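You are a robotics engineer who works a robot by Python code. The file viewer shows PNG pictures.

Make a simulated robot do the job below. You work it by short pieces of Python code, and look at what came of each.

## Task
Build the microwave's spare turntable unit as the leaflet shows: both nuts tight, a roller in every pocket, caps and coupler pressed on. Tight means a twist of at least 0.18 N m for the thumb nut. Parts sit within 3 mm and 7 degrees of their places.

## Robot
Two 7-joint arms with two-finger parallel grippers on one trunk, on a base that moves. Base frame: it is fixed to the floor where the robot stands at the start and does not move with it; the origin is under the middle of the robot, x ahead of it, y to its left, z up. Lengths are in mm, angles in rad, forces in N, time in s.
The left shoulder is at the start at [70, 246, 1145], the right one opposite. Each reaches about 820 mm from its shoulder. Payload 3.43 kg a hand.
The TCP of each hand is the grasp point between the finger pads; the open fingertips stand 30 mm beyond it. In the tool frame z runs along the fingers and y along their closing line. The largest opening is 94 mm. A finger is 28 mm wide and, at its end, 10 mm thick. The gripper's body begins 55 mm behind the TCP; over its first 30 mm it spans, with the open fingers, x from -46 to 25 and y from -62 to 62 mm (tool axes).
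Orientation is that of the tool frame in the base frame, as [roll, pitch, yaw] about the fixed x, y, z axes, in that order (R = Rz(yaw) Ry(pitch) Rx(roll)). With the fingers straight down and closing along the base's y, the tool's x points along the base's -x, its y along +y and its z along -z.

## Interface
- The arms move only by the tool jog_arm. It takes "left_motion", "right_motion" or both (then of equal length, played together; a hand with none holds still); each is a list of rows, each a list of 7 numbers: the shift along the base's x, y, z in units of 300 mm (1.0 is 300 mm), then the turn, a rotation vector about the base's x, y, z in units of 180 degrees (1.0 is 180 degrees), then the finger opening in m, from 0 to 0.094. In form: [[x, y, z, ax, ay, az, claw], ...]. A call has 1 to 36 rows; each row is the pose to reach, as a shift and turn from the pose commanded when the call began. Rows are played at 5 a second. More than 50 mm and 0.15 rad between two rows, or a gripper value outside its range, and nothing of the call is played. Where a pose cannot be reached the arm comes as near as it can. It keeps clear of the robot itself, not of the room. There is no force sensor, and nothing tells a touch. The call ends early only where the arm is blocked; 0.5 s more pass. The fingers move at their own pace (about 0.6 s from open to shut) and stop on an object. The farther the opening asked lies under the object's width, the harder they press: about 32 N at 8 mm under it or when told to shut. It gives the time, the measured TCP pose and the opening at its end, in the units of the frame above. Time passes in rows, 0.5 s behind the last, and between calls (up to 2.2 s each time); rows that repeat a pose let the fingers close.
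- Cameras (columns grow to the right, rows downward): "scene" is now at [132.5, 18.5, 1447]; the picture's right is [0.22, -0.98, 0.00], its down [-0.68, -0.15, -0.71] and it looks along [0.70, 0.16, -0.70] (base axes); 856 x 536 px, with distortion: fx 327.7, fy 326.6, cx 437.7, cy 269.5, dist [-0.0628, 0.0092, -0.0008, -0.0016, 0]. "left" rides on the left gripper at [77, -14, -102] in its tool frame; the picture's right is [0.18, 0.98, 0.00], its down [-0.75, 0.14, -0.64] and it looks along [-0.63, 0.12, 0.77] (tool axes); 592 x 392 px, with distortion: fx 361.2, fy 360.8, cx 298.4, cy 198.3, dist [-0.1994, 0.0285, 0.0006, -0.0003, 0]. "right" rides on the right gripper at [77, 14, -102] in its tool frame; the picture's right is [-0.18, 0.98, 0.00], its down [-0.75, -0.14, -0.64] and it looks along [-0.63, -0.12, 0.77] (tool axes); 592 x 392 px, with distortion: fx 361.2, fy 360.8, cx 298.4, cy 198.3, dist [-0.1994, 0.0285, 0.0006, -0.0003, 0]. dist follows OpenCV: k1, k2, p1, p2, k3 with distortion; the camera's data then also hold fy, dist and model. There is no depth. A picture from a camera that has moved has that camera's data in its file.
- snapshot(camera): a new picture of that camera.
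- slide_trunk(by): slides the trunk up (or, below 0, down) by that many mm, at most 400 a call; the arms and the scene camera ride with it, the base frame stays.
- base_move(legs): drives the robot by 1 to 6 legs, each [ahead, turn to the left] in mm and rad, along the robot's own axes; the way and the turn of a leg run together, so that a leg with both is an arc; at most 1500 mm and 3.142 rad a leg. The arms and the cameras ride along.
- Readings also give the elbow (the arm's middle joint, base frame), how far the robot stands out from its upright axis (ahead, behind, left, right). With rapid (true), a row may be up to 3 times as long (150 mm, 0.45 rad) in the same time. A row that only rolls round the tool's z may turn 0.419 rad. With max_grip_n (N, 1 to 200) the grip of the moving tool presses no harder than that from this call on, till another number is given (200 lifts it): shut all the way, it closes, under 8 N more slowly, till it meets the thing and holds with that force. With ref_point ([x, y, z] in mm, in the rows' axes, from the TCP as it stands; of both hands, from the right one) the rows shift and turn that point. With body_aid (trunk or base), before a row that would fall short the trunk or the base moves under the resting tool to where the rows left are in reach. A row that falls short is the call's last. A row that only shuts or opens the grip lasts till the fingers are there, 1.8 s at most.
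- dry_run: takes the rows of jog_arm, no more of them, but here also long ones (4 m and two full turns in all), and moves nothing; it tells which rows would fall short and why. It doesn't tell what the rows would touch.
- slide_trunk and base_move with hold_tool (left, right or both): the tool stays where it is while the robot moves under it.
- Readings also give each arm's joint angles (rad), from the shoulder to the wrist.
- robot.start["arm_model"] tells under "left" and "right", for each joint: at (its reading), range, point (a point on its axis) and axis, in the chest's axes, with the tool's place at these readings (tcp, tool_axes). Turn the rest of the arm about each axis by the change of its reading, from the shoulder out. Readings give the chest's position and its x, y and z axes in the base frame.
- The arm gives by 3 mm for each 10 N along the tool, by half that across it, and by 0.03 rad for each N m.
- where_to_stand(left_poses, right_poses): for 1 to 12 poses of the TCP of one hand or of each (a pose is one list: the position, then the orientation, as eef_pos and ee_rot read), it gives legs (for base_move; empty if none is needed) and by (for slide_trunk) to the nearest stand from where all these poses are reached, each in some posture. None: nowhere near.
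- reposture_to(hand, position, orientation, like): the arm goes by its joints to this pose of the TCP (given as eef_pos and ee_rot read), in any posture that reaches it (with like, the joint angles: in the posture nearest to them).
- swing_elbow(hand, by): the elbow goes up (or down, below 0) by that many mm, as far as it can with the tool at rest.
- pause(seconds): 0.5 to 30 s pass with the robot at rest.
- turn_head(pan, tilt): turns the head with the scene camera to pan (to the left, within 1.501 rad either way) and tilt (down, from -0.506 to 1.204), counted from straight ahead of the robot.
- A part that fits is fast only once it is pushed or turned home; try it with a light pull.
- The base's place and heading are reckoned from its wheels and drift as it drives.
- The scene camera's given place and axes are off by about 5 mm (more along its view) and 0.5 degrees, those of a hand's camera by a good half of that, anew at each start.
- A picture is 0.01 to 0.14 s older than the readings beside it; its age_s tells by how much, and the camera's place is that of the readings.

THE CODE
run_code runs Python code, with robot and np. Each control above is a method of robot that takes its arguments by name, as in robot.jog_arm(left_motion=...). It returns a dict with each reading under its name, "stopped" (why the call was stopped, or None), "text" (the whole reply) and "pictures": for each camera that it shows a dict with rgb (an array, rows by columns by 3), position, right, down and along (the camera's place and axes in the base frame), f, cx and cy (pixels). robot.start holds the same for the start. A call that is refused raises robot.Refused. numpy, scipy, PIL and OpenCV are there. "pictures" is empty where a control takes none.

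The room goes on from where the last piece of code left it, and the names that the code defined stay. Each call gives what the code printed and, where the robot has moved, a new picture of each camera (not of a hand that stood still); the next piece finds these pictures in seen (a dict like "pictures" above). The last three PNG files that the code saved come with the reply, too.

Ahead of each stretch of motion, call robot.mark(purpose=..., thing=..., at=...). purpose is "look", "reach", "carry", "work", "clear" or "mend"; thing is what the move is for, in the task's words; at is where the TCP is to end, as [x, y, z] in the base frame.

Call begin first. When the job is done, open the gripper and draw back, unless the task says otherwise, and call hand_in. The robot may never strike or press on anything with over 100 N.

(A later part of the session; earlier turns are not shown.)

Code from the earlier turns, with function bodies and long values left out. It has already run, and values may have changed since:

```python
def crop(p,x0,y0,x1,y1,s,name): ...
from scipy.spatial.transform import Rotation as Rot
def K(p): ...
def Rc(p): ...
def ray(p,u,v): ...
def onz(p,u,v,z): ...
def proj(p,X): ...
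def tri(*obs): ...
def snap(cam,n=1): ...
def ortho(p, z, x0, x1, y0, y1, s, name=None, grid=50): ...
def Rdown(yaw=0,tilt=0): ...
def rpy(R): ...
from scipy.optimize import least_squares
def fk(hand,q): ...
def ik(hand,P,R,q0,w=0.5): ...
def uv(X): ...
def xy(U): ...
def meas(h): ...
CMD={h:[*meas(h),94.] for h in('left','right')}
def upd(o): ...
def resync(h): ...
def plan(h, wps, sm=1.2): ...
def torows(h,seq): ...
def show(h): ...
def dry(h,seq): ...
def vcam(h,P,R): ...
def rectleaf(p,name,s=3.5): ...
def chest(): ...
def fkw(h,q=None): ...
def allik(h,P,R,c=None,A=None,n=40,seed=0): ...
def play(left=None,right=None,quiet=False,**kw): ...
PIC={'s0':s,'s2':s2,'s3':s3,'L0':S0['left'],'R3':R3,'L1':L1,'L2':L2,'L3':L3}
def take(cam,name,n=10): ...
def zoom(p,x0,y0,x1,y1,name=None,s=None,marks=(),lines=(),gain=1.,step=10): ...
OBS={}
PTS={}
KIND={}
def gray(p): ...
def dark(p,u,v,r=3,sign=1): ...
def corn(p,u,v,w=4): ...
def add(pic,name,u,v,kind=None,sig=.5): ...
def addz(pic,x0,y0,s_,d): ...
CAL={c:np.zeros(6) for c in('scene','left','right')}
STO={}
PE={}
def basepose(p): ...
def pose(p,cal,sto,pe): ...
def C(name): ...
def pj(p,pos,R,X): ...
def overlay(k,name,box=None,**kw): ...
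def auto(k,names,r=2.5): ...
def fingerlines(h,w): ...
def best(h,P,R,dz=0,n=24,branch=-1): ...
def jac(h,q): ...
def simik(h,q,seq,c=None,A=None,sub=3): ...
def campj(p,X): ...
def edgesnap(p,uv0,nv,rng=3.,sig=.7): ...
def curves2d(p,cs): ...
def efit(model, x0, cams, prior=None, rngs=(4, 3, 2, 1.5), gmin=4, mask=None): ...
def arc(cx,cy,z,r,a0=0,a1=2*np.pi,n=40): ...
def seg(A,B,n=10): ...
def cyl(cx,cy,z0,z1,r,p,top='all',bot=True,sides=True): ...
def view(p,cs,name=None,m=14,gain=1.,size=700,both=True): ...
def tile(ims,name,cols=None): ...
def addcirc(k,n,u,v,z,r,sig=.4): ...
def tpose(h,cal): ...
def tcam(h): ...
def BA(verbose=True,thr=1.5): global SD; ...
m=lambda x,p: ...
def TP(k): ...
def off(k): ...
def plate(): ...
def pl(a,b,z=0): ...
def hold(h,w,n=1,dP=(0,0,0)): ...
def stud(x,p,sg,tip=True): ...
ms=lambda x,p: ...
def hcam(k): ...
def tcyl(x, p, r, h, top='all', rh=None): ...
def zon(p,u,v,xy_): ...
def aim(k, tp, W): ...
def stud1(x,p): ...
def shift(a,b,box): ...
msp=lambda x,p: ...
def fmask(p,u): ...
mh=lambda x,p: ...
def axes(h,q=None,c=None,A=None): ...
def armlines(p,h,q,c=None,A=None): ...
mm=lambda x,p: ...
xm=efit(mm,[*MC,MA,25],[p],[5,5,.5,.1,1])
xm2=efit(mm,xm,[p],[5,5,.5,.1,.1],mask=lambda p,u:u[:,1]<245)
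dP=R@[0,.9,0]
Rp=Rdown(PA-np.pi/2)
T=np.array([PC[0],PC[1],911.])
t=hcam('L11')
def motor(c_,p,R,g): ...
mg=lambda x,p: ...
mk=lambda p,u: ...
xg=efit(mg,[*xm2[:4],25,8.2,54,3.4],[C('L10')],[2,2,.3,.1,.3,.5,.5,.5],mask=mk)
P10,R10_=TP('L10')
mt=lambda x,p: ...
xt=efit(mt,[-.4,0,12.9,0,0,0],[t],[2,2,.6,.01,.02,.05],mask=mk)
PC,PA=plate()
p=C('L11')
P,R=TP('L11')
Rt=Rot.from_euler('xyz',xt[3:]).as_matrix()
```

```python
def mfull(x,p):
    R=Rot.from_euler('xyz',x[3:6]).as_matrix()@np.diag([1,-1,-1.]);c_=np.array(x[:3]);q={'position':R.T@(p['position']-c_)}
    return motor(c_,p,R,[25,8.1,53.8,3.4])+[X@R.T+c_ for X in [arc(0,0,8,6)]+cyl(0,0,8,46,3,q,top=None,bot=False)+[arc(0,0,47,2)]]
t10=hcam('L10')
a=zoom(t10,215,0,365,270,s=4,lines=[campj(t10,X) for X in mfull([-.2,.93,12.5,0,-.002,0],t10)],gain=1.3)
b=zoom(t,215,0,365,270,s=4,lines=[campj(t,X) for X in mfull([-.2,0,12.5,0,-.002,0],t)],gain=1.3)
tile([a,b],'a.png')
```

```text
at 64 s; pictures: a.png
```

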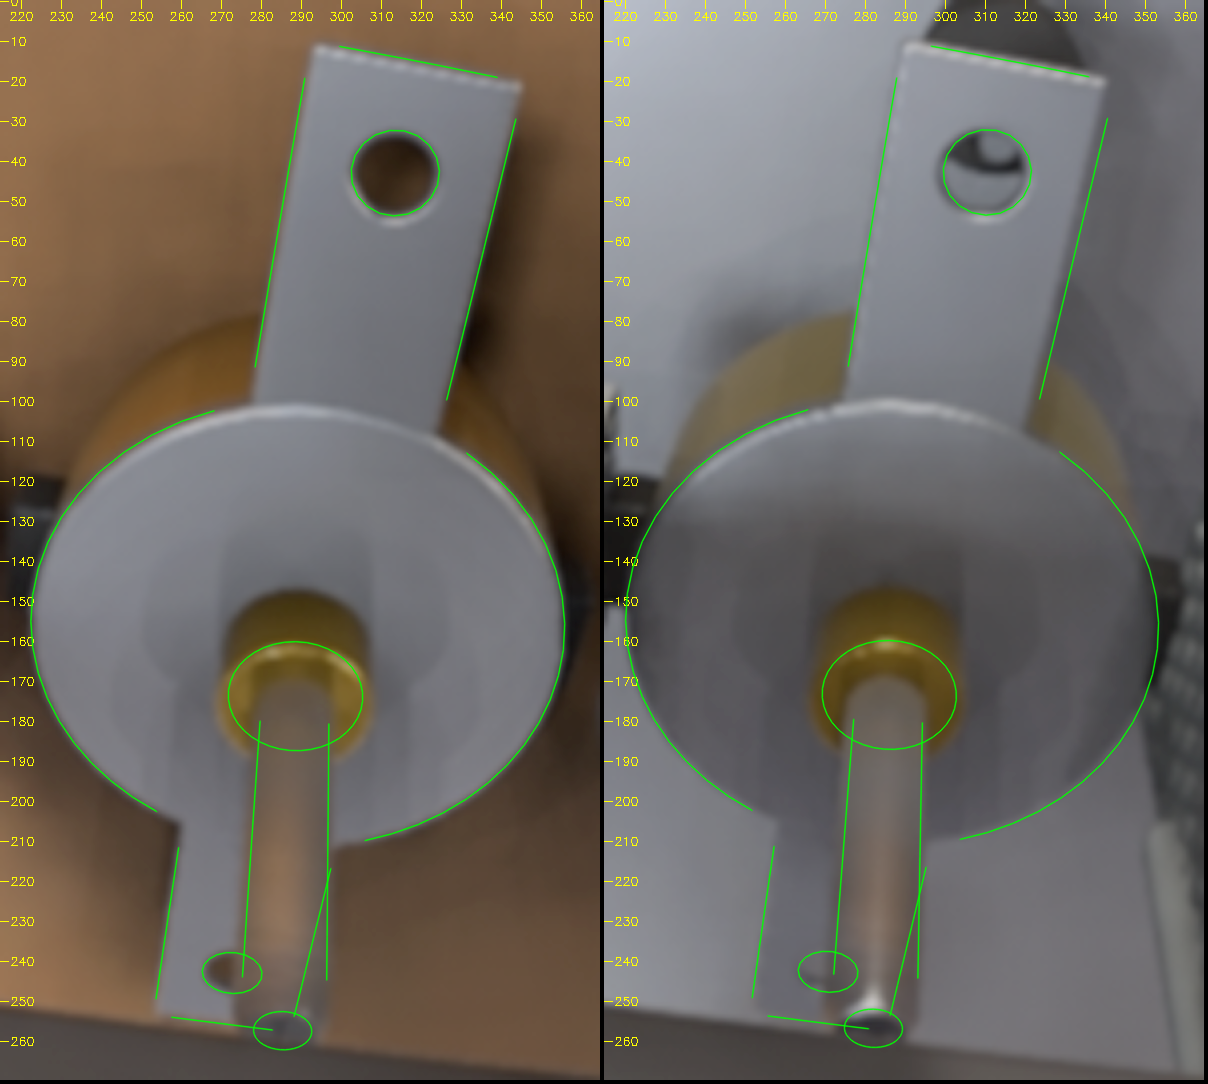

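```python
tpm=np.array([-.2,-.25,12.7])
hs=[P+R@(tpm+[45*sg,0,0]) for sg in(1,-1)];print(hs,[pl(0,45*sg) for sg in(1,-1)])
dyaw=(PA+np.pi/2)-np.arctan2(*(hs[0]-hs[1])[[1,0]]);print(dyaw)
T=aim('L11',tpm,[PC[0],PC[1]+.2,894]);Rn=Rot.from_euler('z',dyaw).as_matrix()@CMD['left'][1];print(T-CMD['left'][0])
o=play(left=plan('left',[(T,Rn,None,4),(T+[0,0,-8],None,None,3)],sm=.5))
take('left','L12');take('scene','s11');print(off('L12'))
tile([zoom('L12',270,0,360,80,s=5,gain=1.3),zoom('L12',240,200,320,270,s=5,gain=1.5),zoom('s11',370,275,455,325,s=7,gain=1.3)],'a.png')
```

```text
[array([628.286, 345.888, 897.465]), array([649.122, 258.334, 897.994])] [array([629.343, 346.727,   0.   ]), array([650.061, 259.144,   0.   ])]
-0.001343016034444089
[ 0.998  1.025 -3.729]
left t=65.5 pos [639.9 303.6 899.7] err [-1.   0.1  0.4] rot err [-0.005 -0.001  0.003] w 57.2 q [ 1.76 -0.19  1.31  1.35 -0.85 -1.58 -0.08]
(array([ 1.295,  0.638, -0.243]), array([ 0.004,  0.003, -0.002]))
at 66 s; pictures: scene, left, a.png
```

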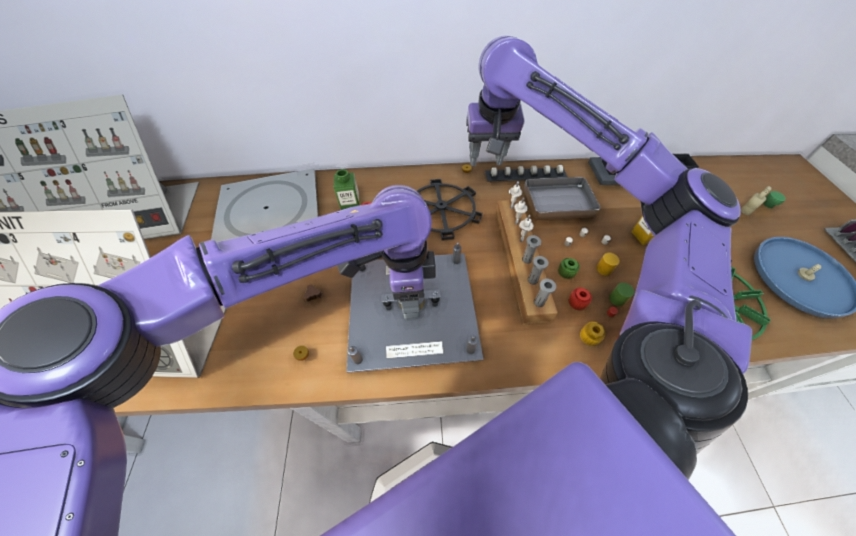

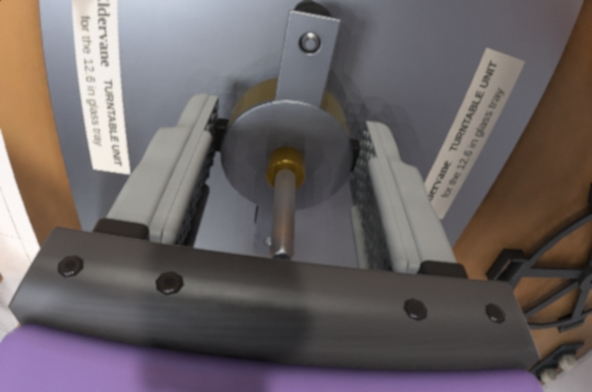

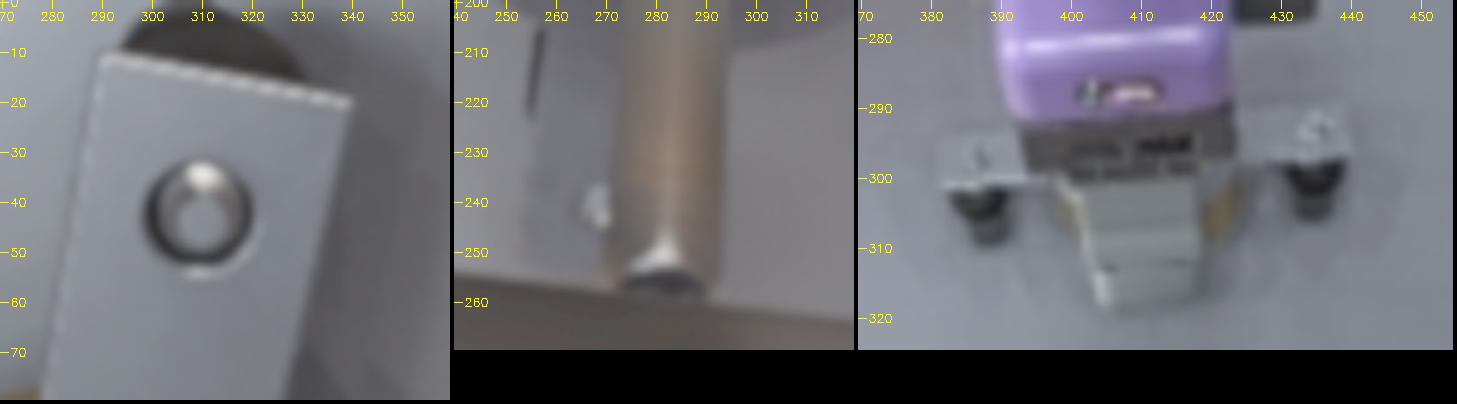

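```python
P=CMD['left'][0];R=CMD['left'][1];T=P+[0,0,-11.8]
o=play(left=plan('left',[(T,None,None,5)])+[(T,R,57)]+[(T,R,72)]*2)
take('left','L13');print(off('L13'))
robot.mark(purpose="clear",thing="motor",at=(T+[0,0,80]).tolist())
N1=PTS['nut1'].copy();Rn1=Rdown(1.2)
seq=plan('left',[(T+[0,0,75],None,None,25),([590,390,985],Rdown(-.3),50),([N1[0],N1[1],975],Rn1,42),([N1[0],N1[1],935],None,None,20)])
print(len(seq),dry('left',seq))
tile([zoom('L13',200,0,380,270,s=3,gain=1.3)],'a.png')
```

```text
left t=67.2 pos [639.2 303.6 887.7] err [-1.7  0.1  0.2] rot err [0.003 0.    0.002] w 72.2 q [ 1.74 -0.2   1.29  1.34 -0.87 -1.56 -0.08]
(array([ 1.846, -0.085, -0.36 ]), array([-0.004,  0.   , -0.003]))
26 every row is in reach
at 67 s; pictures: scene, left, a.png
```

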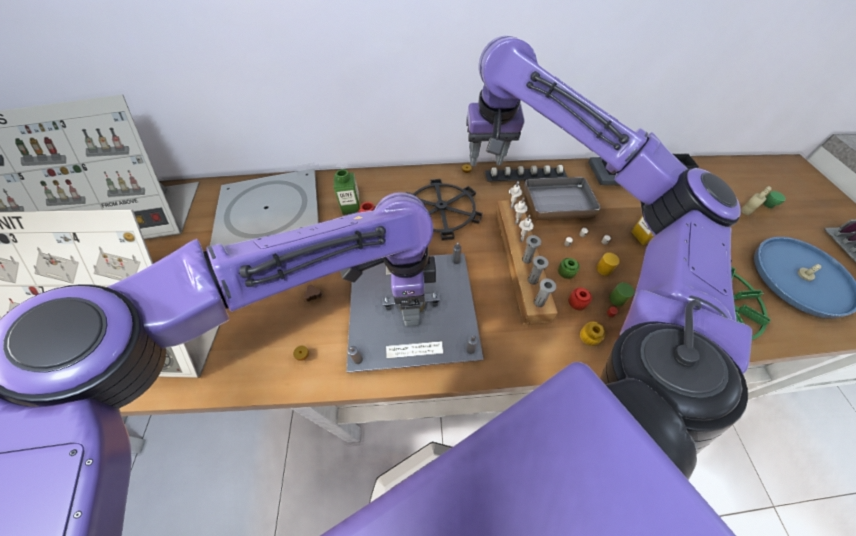

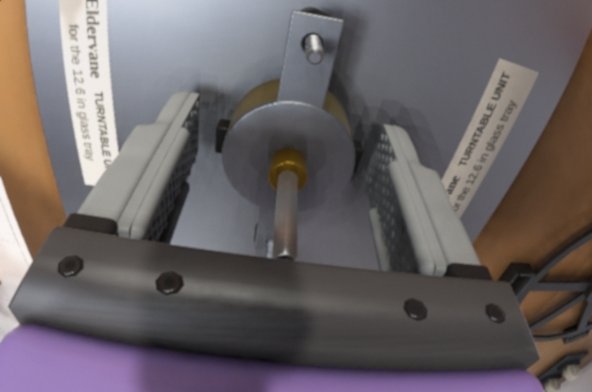

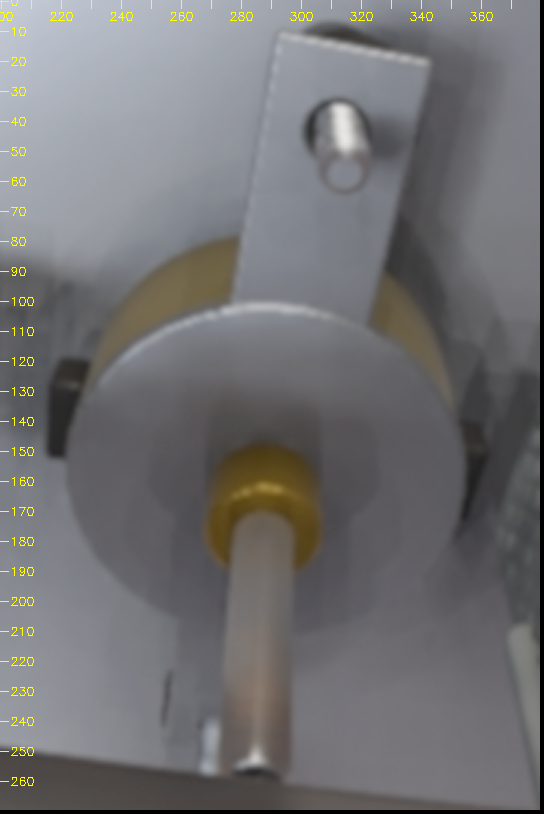

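```python
robot.mark(purpose="reach",thing="near thumb nut",at=[N1[0],N1[1],872])
o=play(left=seq)
take('left','L14');take('scene','s12');p=C('L14')
mn=lambda x,p:cyl(x[0],x[1],x[2],x[3],x[4],p)+[arc(x[0],x[1],x[3],x[5],n=20)]
xn=efit(mn,[*N1[:2],840.5,852,14,2.6],[p],[4,4,.3,.7,1,1]);print(xn,efit.info,off('L14'))
view(p,mn(xn,p),'a.png',size=500)
print([l for l in o['text'].split('\n') if 'allow' in l])
```

```text
left t=72.9 pos [516.5 482.6 935.1] err [-0.5  0.3  0.1] rot err [-0.002 -0.003 -0.003] w 42.1 q [ 2.43  0.22  0.74  1.96 -0.52 -1.04  1.87]
[516.415 480.717 840.478 857.122  12.469   2.619] edges 80/96 med 0.22 (array([ 0.932,  0.034, -0.329]), array([0.001, 0.002, 0.002]))
["left joints allow a turn about the tool's z of: [6.109, -1.745]"]
at 73 s; pictures: scene, left, a.png
```

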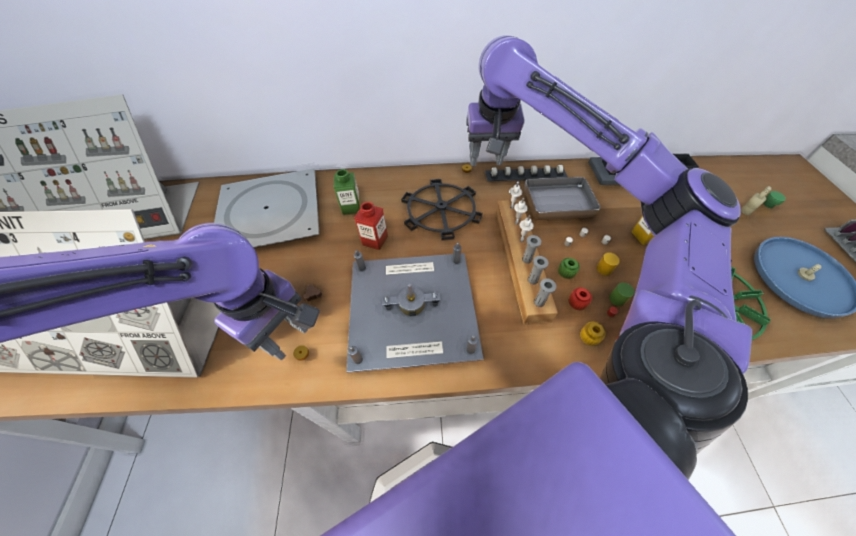

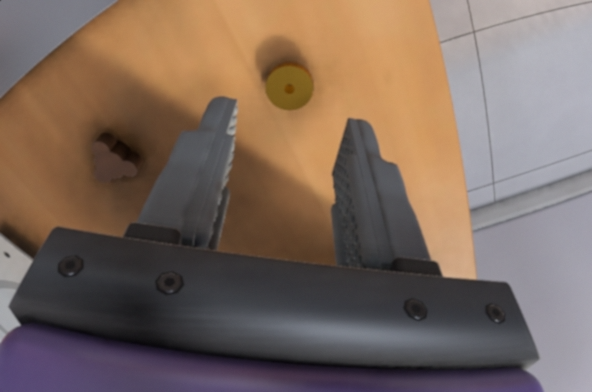

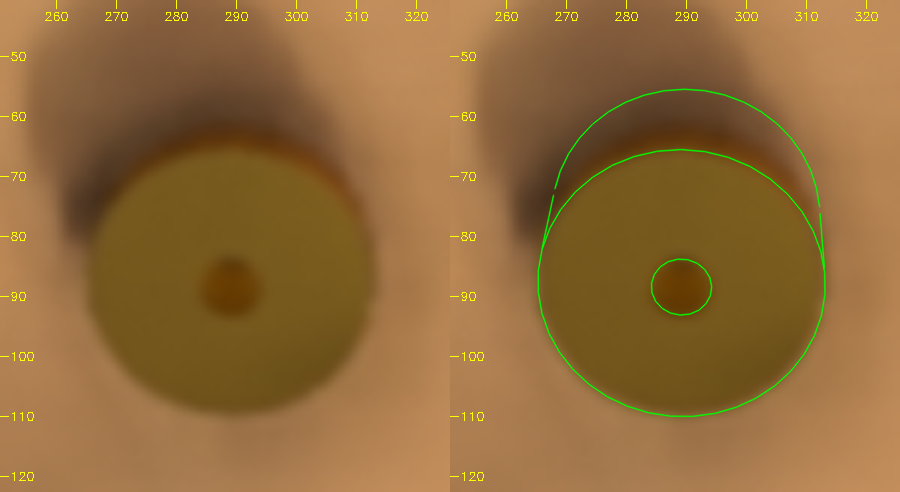

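```python
print(addcirc('L14','nut1',289,88,852.3,12.8,.3));KIND['nut1']='d'
auto('s12',['bFL','nBL','nBR','nFR','nFL','fBL','fBR','fFR','fFL','nut1','hBR','hFR','ring'])
BA(0);PC,PA=plate();print(PTS['nut1'],SD['nut1'],PTS['nut2'],PC,PA)
cams=[C(k) for k in('L14','L2','L1')]
xn=efit(mn,[*PTS['nut1'][:2],845,PTS['nut1'][2],12.8,2.6],cams,[1,1,3,.3,1,1],rngs=(2,1.5,1.5));print(xn,efit.info)
x2=efit(mn,[*PTS['nut2'][:2],845,PTS['nut2'][2],12.8,2.6],[C('R20')],[2,2,3,.1,1,1],rngs=(2,1.5,1.5),mask=lambda p,u:u[:,0]<337);print(x2,efit.info)
tile([view(p,mn(xn,p),size=280,m=8,gain=1.3) for p in cams[1:]]+[view(C('R20'),mn(x2,C('R20')),size=280,m=8,gain=1.5)],'a.png',2)
```

```text
[517.  482.6  12.8]
[516.926 482.373 852.353] [0.407 0.367 0.866] [1073.85   232.883  852.365] [639.682 302.965 847.945] 0.2322373262021239
[516.826 482.574 843.647 852.098  12.842   2.659] edges 257/288 med 0.21
[1073.705  233.03   844.123  852.365   12.891    2.415] edges 71/96 med 0.08
at 73 s; pictures: a.png
```

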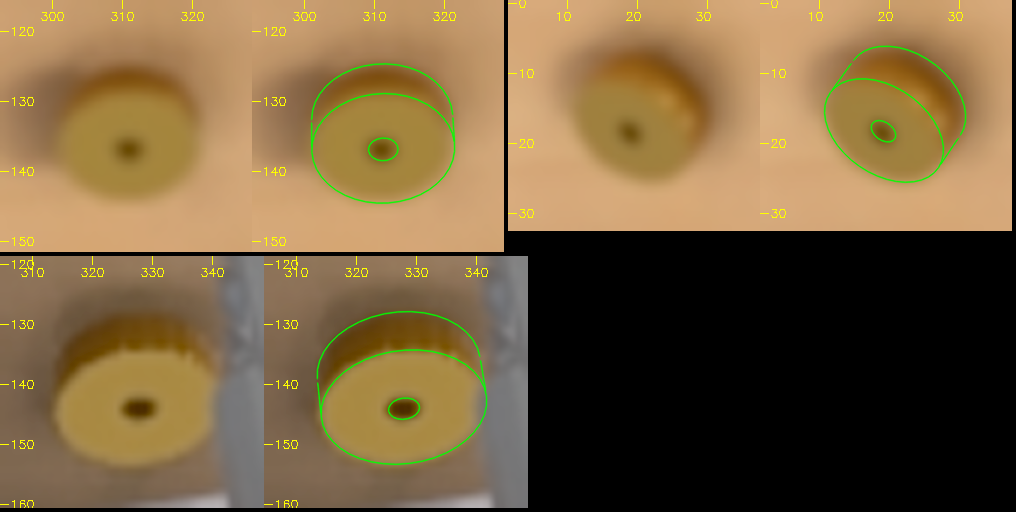

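```python
T=aim('L14',[0,0,0],[*PTS['nut1'][:2],872.5])
o=play(left=plan('left',[(T+[0,0,14],None,38,25),(T,None,None,10)]))
take('left','L15');p=C('L15');P,R=TP('L15')
xn2=efit(mn,[*PTS['nut1'][:2],844.3,852.3,12.9,2.6],[p],[4,4,.3,.01,.5,.5],rngs=(5,3,2,1.5));print(xn2,efit.info,off('L15'),R.T@([xn2[0],xn2[1],xn2[3]]-P))
ims=[];cand=[('R10',1),('R10',-1),('R11',1),('R12',1),('R13',1),('R14',1),('R14',-1),('R17',-1),('R18',-1),('R18',1),('R19',-1),('R19',1),('L11',1),('L12',1),('L13',1)]
for k,sg in cand:
    q=campj(C(k),pl(0,45*sg,889.8))[0];ims.append(zoom(k,round(q[0])-12,round(q[1])-12,round(q[0])+12,round(q[1])+12,s=10,gain=1.3,step=5,lines=[campj(C(k),arc(*pl(0,45*sg,889.8),1.7))]))
tile(ims,'a.png',5)
```

```text
left t=74.3 pos [518.5 481.6 873.3] err [ 0.6 -0.9  1.1] rot err [-0.002 -0.003 -0.003] w 38.5 q [ 2.31  0.13  0.67  1.94 -0.65 -0.87  1.88]
[517.662 482.081 844.234 852.3    12.904   2.691] edges 93/96 med 0.21 (array([-0.383,  1.595, -1.223]), array([0.003, 0.003, 0.003])) [-0.861  1.065 21.151]
at 74 s; pictures: scene, left, a.png
```

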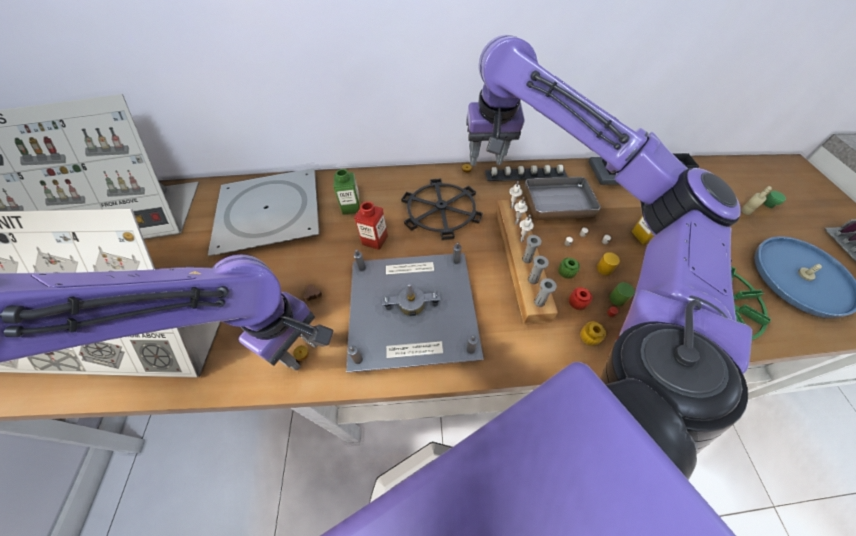

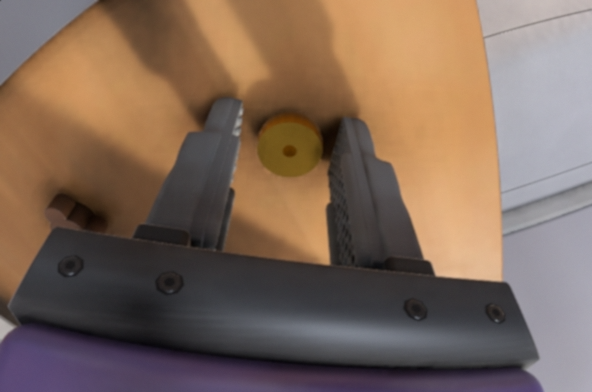

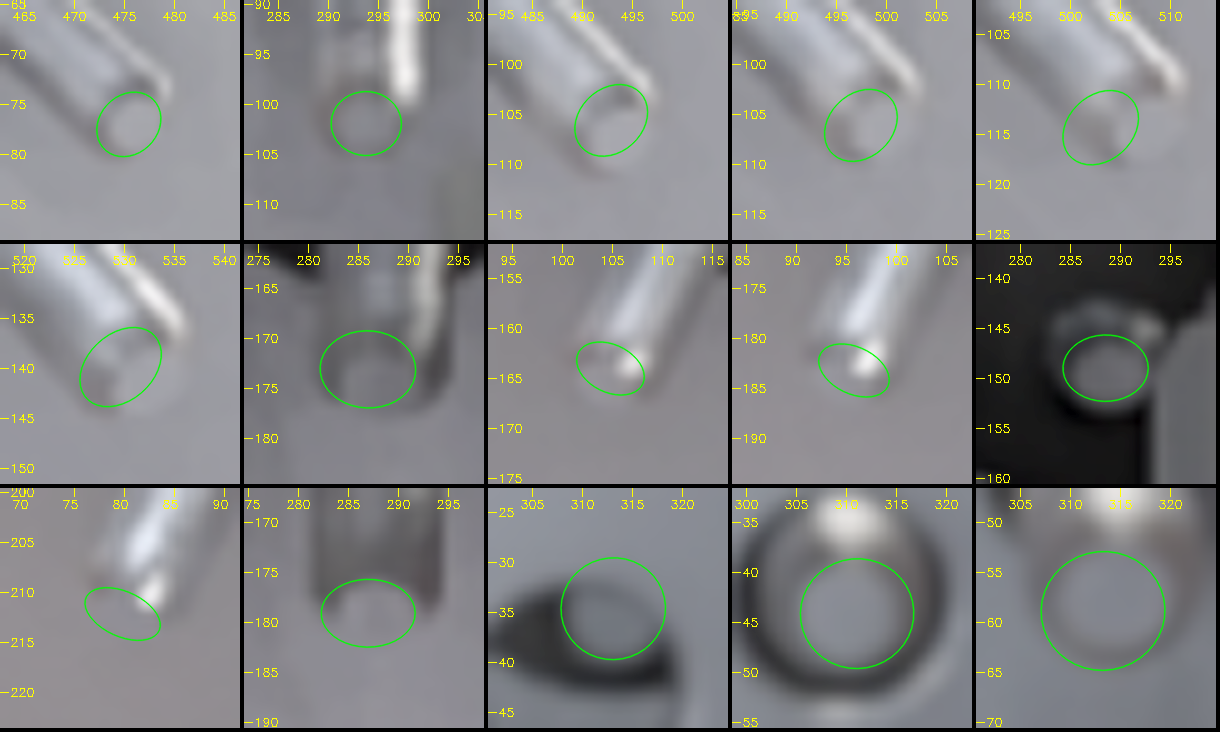

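```python
dP=R@[-.55,1.0,.4]
o=play(left=hold('left',32,1,dP)+hold('left',0,4,dP),max_grip_n=16)
take('left','L16');t=hcam('L16')
mhn=lambda x,p:tcyl(x,p,12.9,8,rh=2.65)
def lmask(w):
    t=tcam('left');a=campj(t,[[14,-w/2-1,30],[-14,-w/2-1,30],[14,-w/2+1,0],[-14,-w/2+1,0]])[:,0].max()
    return lambda p,u:u[:,0]>a+1.5
xh=efit(mhn,[0,0,20.4,0],[t],[2,1,.01,.01],mask=lmask(24));print(xh,efit.info)
SL=pl(0,45)
T=np.r_[SL[:2],894.5+32.4]
robot.mark(purpose="carry",thing="near thumb nut",at=T.tolist())
P=CMD['left'][0]
seq=plan('left',[(P+[0,0,25],None,None,20),(P+[10,-10,90],None,None),(T+[-5,15,42],None,None),(T+[0,0,14],None,None,22),(T,None,None,8)])
o=play(left=seq)
take('left','L17');t=hcam('L17')
xh2=efit(mhn,xh,[t],[2,1,.01,.01],mask=lmask(24));print(xh2,efit.info,off('L17'))
print([l for l in o['text'].split('\n') if 'allow' in l])
tile([view(t,mhn(xh2,t),size=420,gain=1.3)],'a.png')
overlay('L17','b.png',(0,0,592,280))
```

```text
left t=76.0 pos [516.7 482.4 874.2] err [-0.5 -1.   2.4] rot err [-0.002 -0.003 -0.003] w 24.5 q [ 2.31  0.14  0.67  1.95 -0.65 -0.87  1.87]
[-0.412 -0.169 20.4    0.021] edges 67/96 med 0.17
left t=78.6 pos [629.1 345.5 927.6] err [-0.2 -1.3  0.7] rot err [-0.002 -0.003 -0.003] w 24.5 q [ 2.26 -0.26  0.91  1.46 -0.32 -1.18  2.02]
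[-0.488 -0.293 20.4    0.029] edges 64/96 med 0.22 (array([ 1.114,  1.302, -0.863]), array([0.004, 0.002, 0.002]))
["left joints allow a turn about the tool's z of: [6.109, -0.175]"]
at 79 s; pictures: scene, left, a.png, b.png
```

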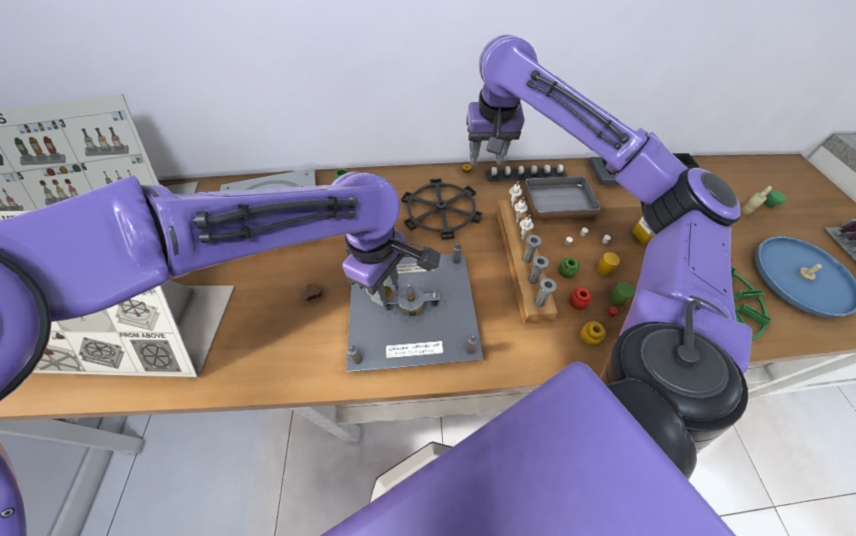

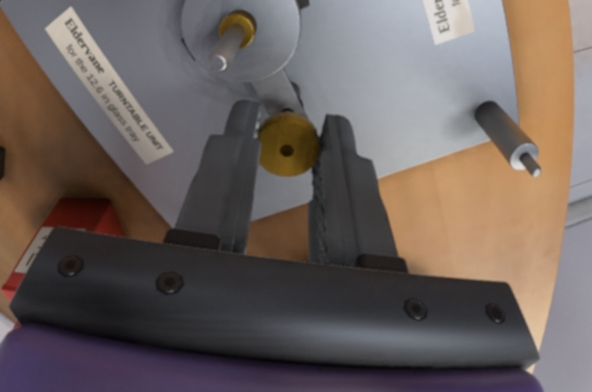

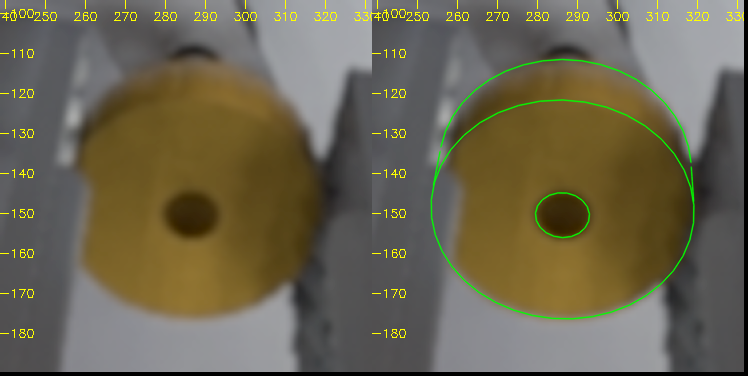

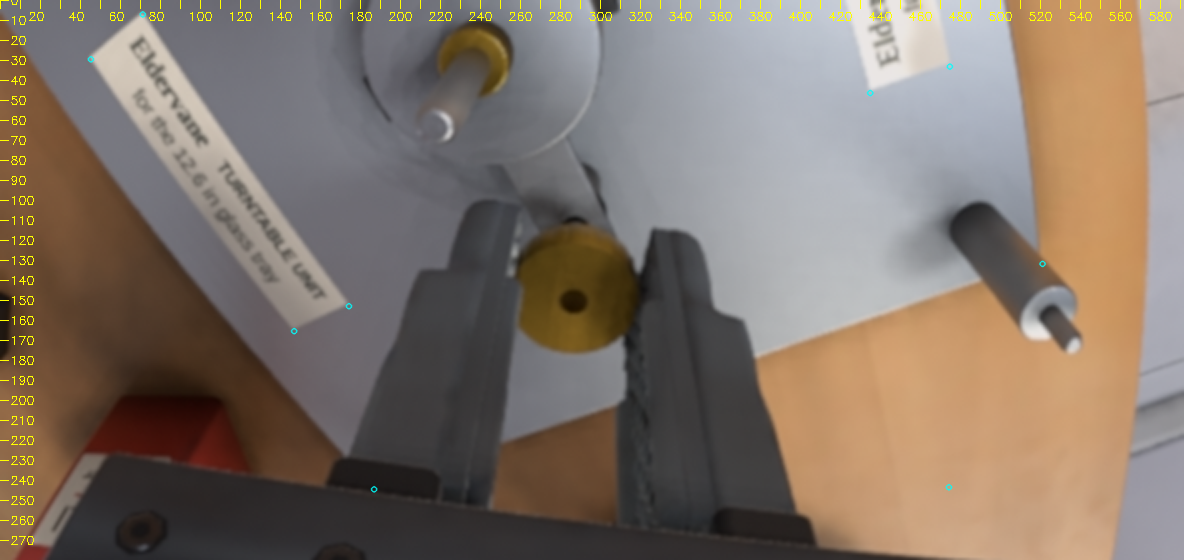

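```python
def locate(k,names=None,r=5,verbose=True):
    if names: auto(k,names,r=r)
    p=PIC[k];ns=[n for kk,n in OBS if kk==k and n in PTS];X=np.array([PTS[n] for n in ns]);ob=np.array([OBS[k,n] for n in ns])
    def f(e): return np.r_[((pj(p,*pose(p,CAL[p['cam']],STO.get(p['stand'],np.zeros(3)),e),X)-ob[:,:2])/ob[:,2:]).ravel(),e/np.array([.8]*3+[.0015]*3)]
    s_=least_squares(f,np.zeros(6),x_scale=[1,1,1,.002,.002,.002],loss='soft_l1');PE[k]=s_.x
    if verbose: print(k,'pose fix',(s_.x*[1,1,1,1e3,1e3,1e3]).round(2),'res px',(s_.fun[:-6].reshape(-1,2)*ob[:,2:]).round(1).tolist())
locate('L17',['fFR','fBR','fFL','fBL','nBL','nFL'])
tpn=np.array([xh2[0],xh2[1],20.4])+[0.15,0,12]
P,R=TP('L17');print(P+R@tpn,pl(0,45),R[:,2],off('L17'))
p=C('L17');view(p,[arc(*pl(0,45,875.5),3.3),arc(*pl(0,0,922.5),2),arc(*pl(0,0,875.5),25)],'a.png',size=500,gain=1.3)
mp=lambda x,p:cyl(x[0],x[1],PC[2],x[2],x[3],p)+cyl(x[0],x[1],x[2]+2,x[4]-1.5,x[5],p,top=None,bot=False)+[arc(x[0],x[1],x[4],1.5,n=14)]
xp=efit(mp,[*pl(-100,100)[:2],893,7,907,2.5],[p],[3,3,5,1,5,.5],rngs=(6,4,3,2,1.5));print(xp,pl(-100,100),efit.info);view(p,mp(xp,p),'b.png',size=400)
```

```text
L17 pose fix [-0.12  0.65  0.19  0.36  0.12 -0.33] res px [[-0.3, -0.3], [0.1, -0.1], [0.2, 0.2], [0.1, 0.0], [-0.2, 0.2], [0.1, 0.0]]
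[628.562 346.233 895.58 ] [629.325 346.757   0.   ] [ 0.002 -0.003 -1.   ] (array([ 1.22 ,  0.625, -1.08 ]), array([0.003, 0.002, 0.002]))
[519.526 377.026 893.856   7.739 906.466   2.77 ] [519.352 377.265   0.   ] edges 101/106 med 0.16
at 79 s; pictures: a.png, b.png
```

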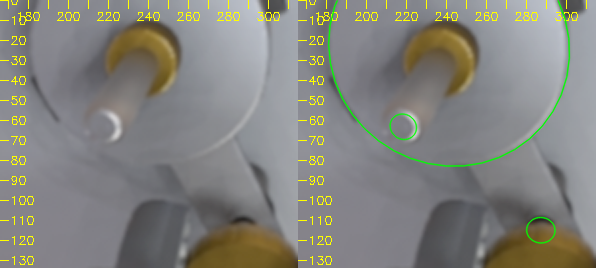

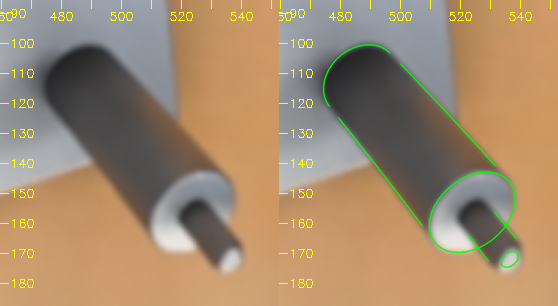

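```python
SL=pl(0,45)
T=aim('L17',tpn,[*SL[:2],892.]);print(T-CMD['left'][0])
o=play(left=plan('left',[(T,None,None,3),(T+[0,0,-6],None,None,2.5)],sm=.5))
def nutcheck(k,names,h='left'):
    take(h,k);locate(k,names);t=hcam(k);P,R=TP(k)
    x=efit(mhn,xh2,[t],[2,1,.01,.01],mask=lmask(24),rngs=(6,4,2,1.5));print('in hand',x,efit.info,'bottom',(P+R@tpn).round(2),'off',off(k));return x
LABS=['fFR','fBR','fFL','fBL','nBL','nFL']
nutcheck('L18',LABS)
```

```text
[ 0.763  0.524 -3.58 ]
left t=79.8 pos [629.7 347.3 917.3] err [-0.4  0.  -0. ] rot err [-0.002 -0.003 -0.003] w 24.5 q [ 2.24 -0.27  0.89  1.45 -0.33 -1.16  2.01]
L18 pose fix [-0.24 -0.12  0.06 -0.22 -0.03  0.01] res px [[-0.3, -0.5], [-0.2, -0.1], [0.5, 0.1], [0.4, 0.1], [-0.6, 0.2], [0.1, -0.1]]
in hand [-0.508 -0.332 20.401  0.032] edges 65/96 med 0.17 bottom [629.61 346.81 884.9 ] off (array([0.874, 0.63 , 0.018]), array([ 0.002, -0.   ,  0.002]))
at 80 s; pictures: scene, left
```

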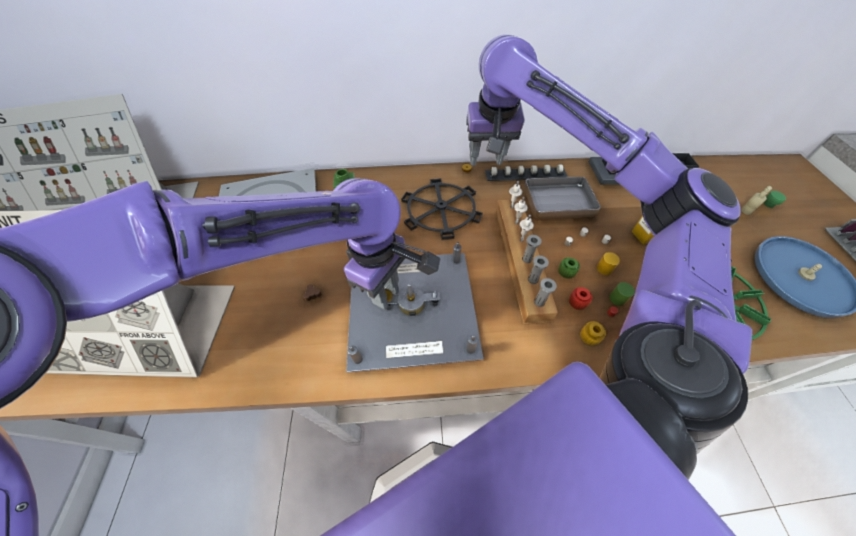

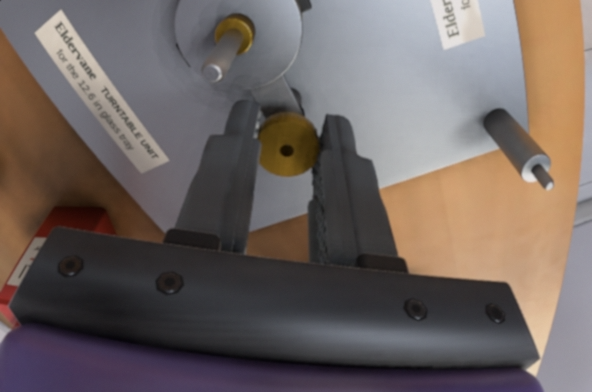

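```python
P=CMD['left'][0]
o=play(left=plan('left',[(P+[-.2,0,-7],None,None,2.5)],sm=.5))
nutcheck('L19',LABS);zoom('L19',240,90,340,190,'a.png',s=5,gain=1.4);
```

```text
left t=80.9 pos [629.4 348.3 911.3] err [-0.5  1.   1. ] rot err [-0.003 -0.005 -0.005] w 24.4 q [ 2.23 -0.28  0.88  1.45 -0.34 -1.14  2.  ]
L19 pose fix [-0.06 -0.67  0.34 -0.38 -0.26  0.53] res px [[-0.4, -0.1], [-0.0, -0.1], [0.3, 0.3], [0.3, 0.1], [-0.9, -0.1], [0.3, 0.0]]
in hand [-0.153 -0.421 20.401  0.044] edges 59/96 med 0.21 bottom [629.5  346.73 879.3 ] off (array([ 0.896,  0.667, -1.382]), array([0.003, 0.003, 0.003]))
at 81 s; pictures: scene, left, a.png
```

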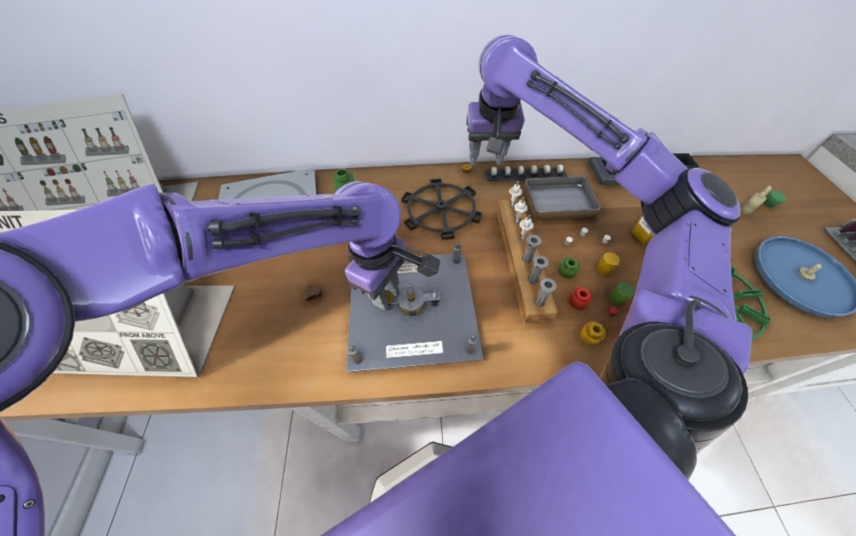

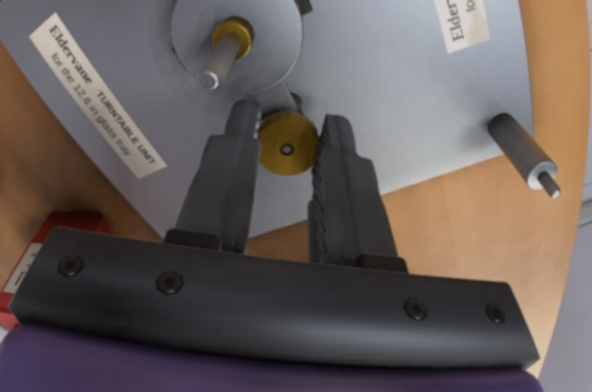

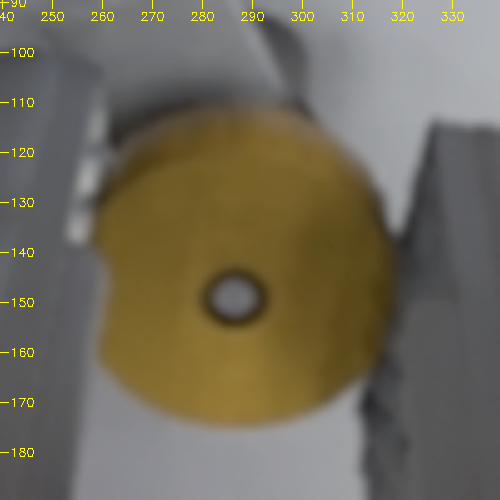

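```python
def roll(h,ang,step=.3,w=None,dz=0):
    P,R,w0=CMD[h];n=int(np.ceil(abs(ang)/step));w=w0 if w is None else w
    return [(P+[0,0,dz*(i+1)/n],Rot.from_euler('z',ang*(i+1)/n).as_matrix()@R,w) for i in range(n)]
robot.mark(purpose="work",thing="near thumb nut",at=CMD['left'][0].tolist())
o=play(left=roll('left',-2.5))
take('left','L20');take('scene','s13');overlay('L20','b.png',(0,0,592,280));zoom('L20',240,90,340,190,'a.png',s=5,gain=1.4);
```

```text
left t=83.1 pos [629.5 348.2 911.7] err [-0.4  0.9  1.4] rot err [ 0.004 -0.003 -0.001] w 24.4 q [ 1.81 -0.06  1.3   1.45 -0.83 -1.58 -0.08]
at 83 s; pictures: scene, left, b.png, a.png
```

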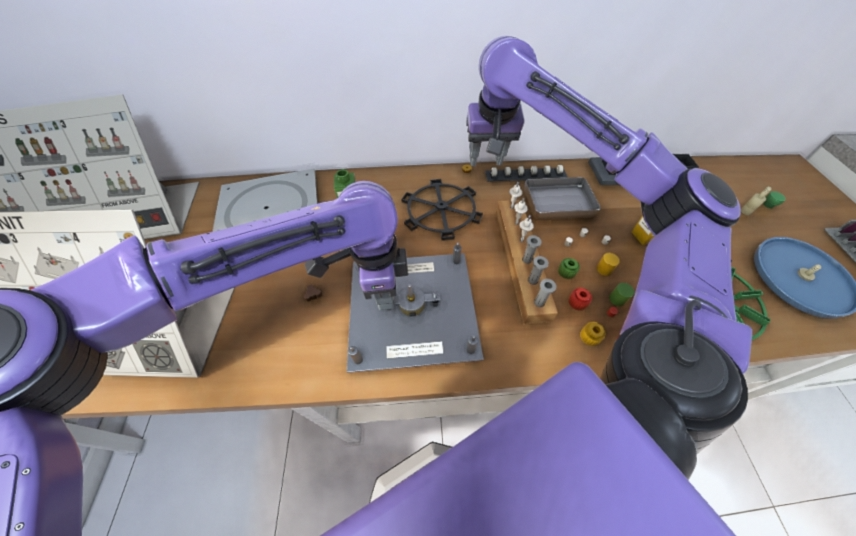

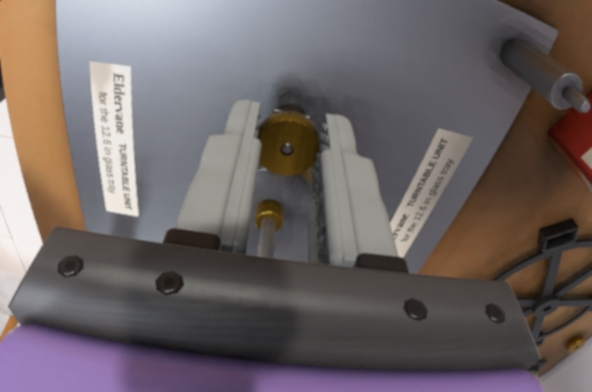

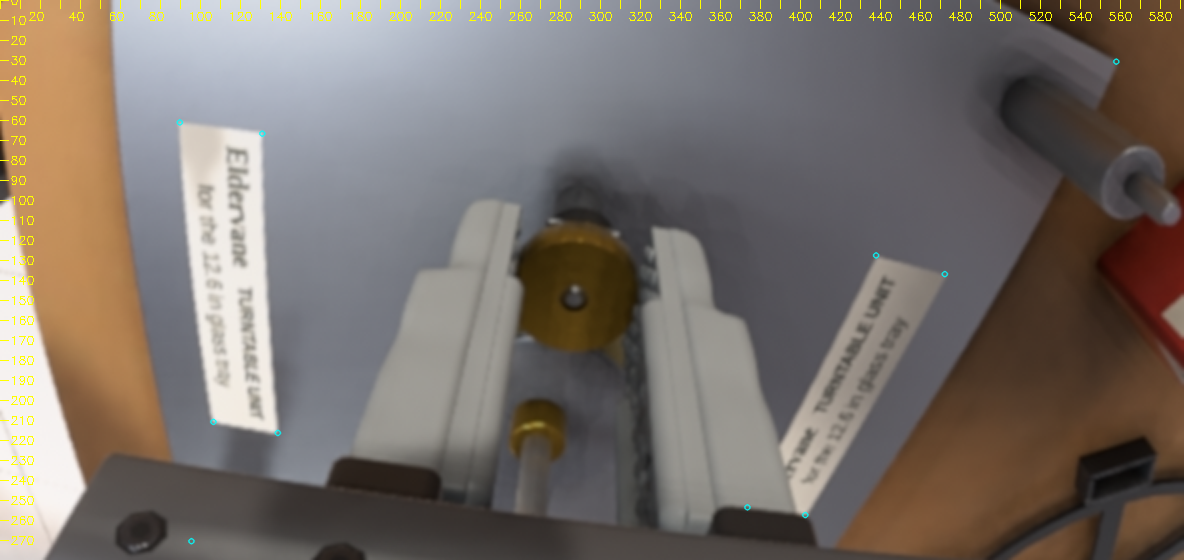

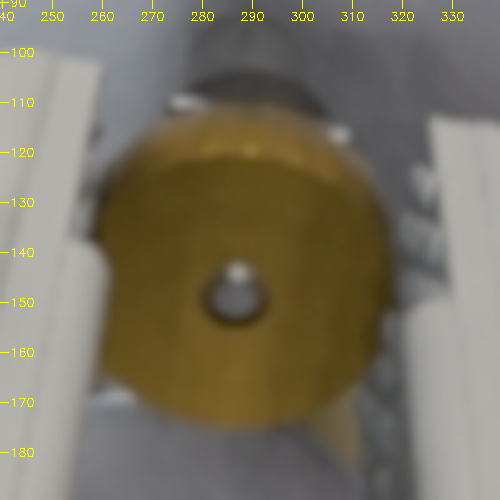

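```python
locate('L20',['nFL','nBL','nFR','nBR','fFL','fBL'])
for k in('L19','L20'):
    p=C(k);P,R=TP(k)
    x=efit(lambda x,p:[arc(*SL[:2]+x[:2],x[2],x[3]),arc(*SL[:2]+x[:2],x[2],2.65,n=20)],[0,0,891,12.9],[p],[.05,.05,3,.1],mask=lmask(24),rngs=(4,3,2,1.5))
    print(k,'TCP',P,'nut',x,efit.info,'off',off(k))
tile([zoom(k,272,134,302,164,s=14,gain=1.5,step=5) for k in('L18','L19','L20')],'a.png')
print([l for l in o['text'].split('\n') if 'allow' in l])
```

```text
L20 pose fix [-0.03 -0.1  -0.54 -0.2   0.41  0.84] res px [[0.0, -0.2], [-0.1, -0.0], [0.0, 0.4], [0.6, 0.1], [-0.2, 0.0], [-0.1, -0.2]]
L19 TCP [628.993 346.614 911.702] nut [  0.014  -0.006 890.688  12.675] edges 41/60 med 0.19 off (array([ 0.896,  0.667, -1.382]), array([0.003, 0.003, 0.003]))
L20 TCP [629.471 347.075 911.427] nut [  0.122   0.009 890.502  12.665] edges 43/60 med 0.24 off (array([ 0.418,  0.206, -1.108]), array([-0.003,  0.002,  0.   ]))
["left joints allow a turn about the tool's z of: [3.316, -2.618]"]
at 83 s; pictures: a.png
```

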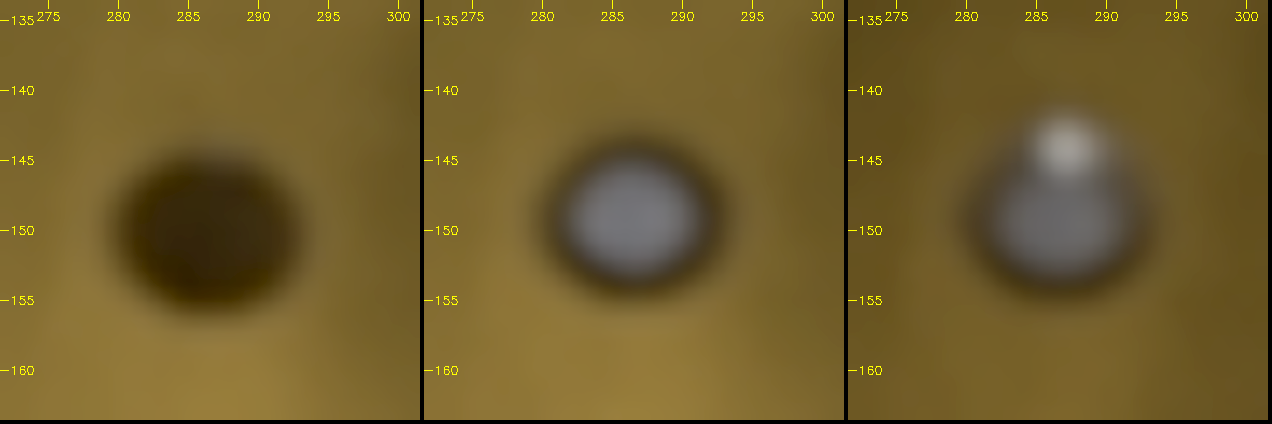

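```python
try: o=play(left=roll('left',-2.9,dz=-1.))
except robot.Refused as e: print('refused',e)
take('left','L21');overlay('L21','b.png',(0,0,592,280));tile([zoom(k,262,124,312,174,s=9,gain=1.5,step=5) for k in('L20','L21')],'a.png')
```

```text
left t=85.6 pos [630.1 346.1 912.6] err [ 0.2 -1.2  3.3] rot err [ 0.002 -0.004 -0.002] w 24.4 q [ 1.38 -0.04  1.72  1.45 -1.06 -2.1  -2.72]
at 86 s; pictures: scene, left, b.png, a.png
```

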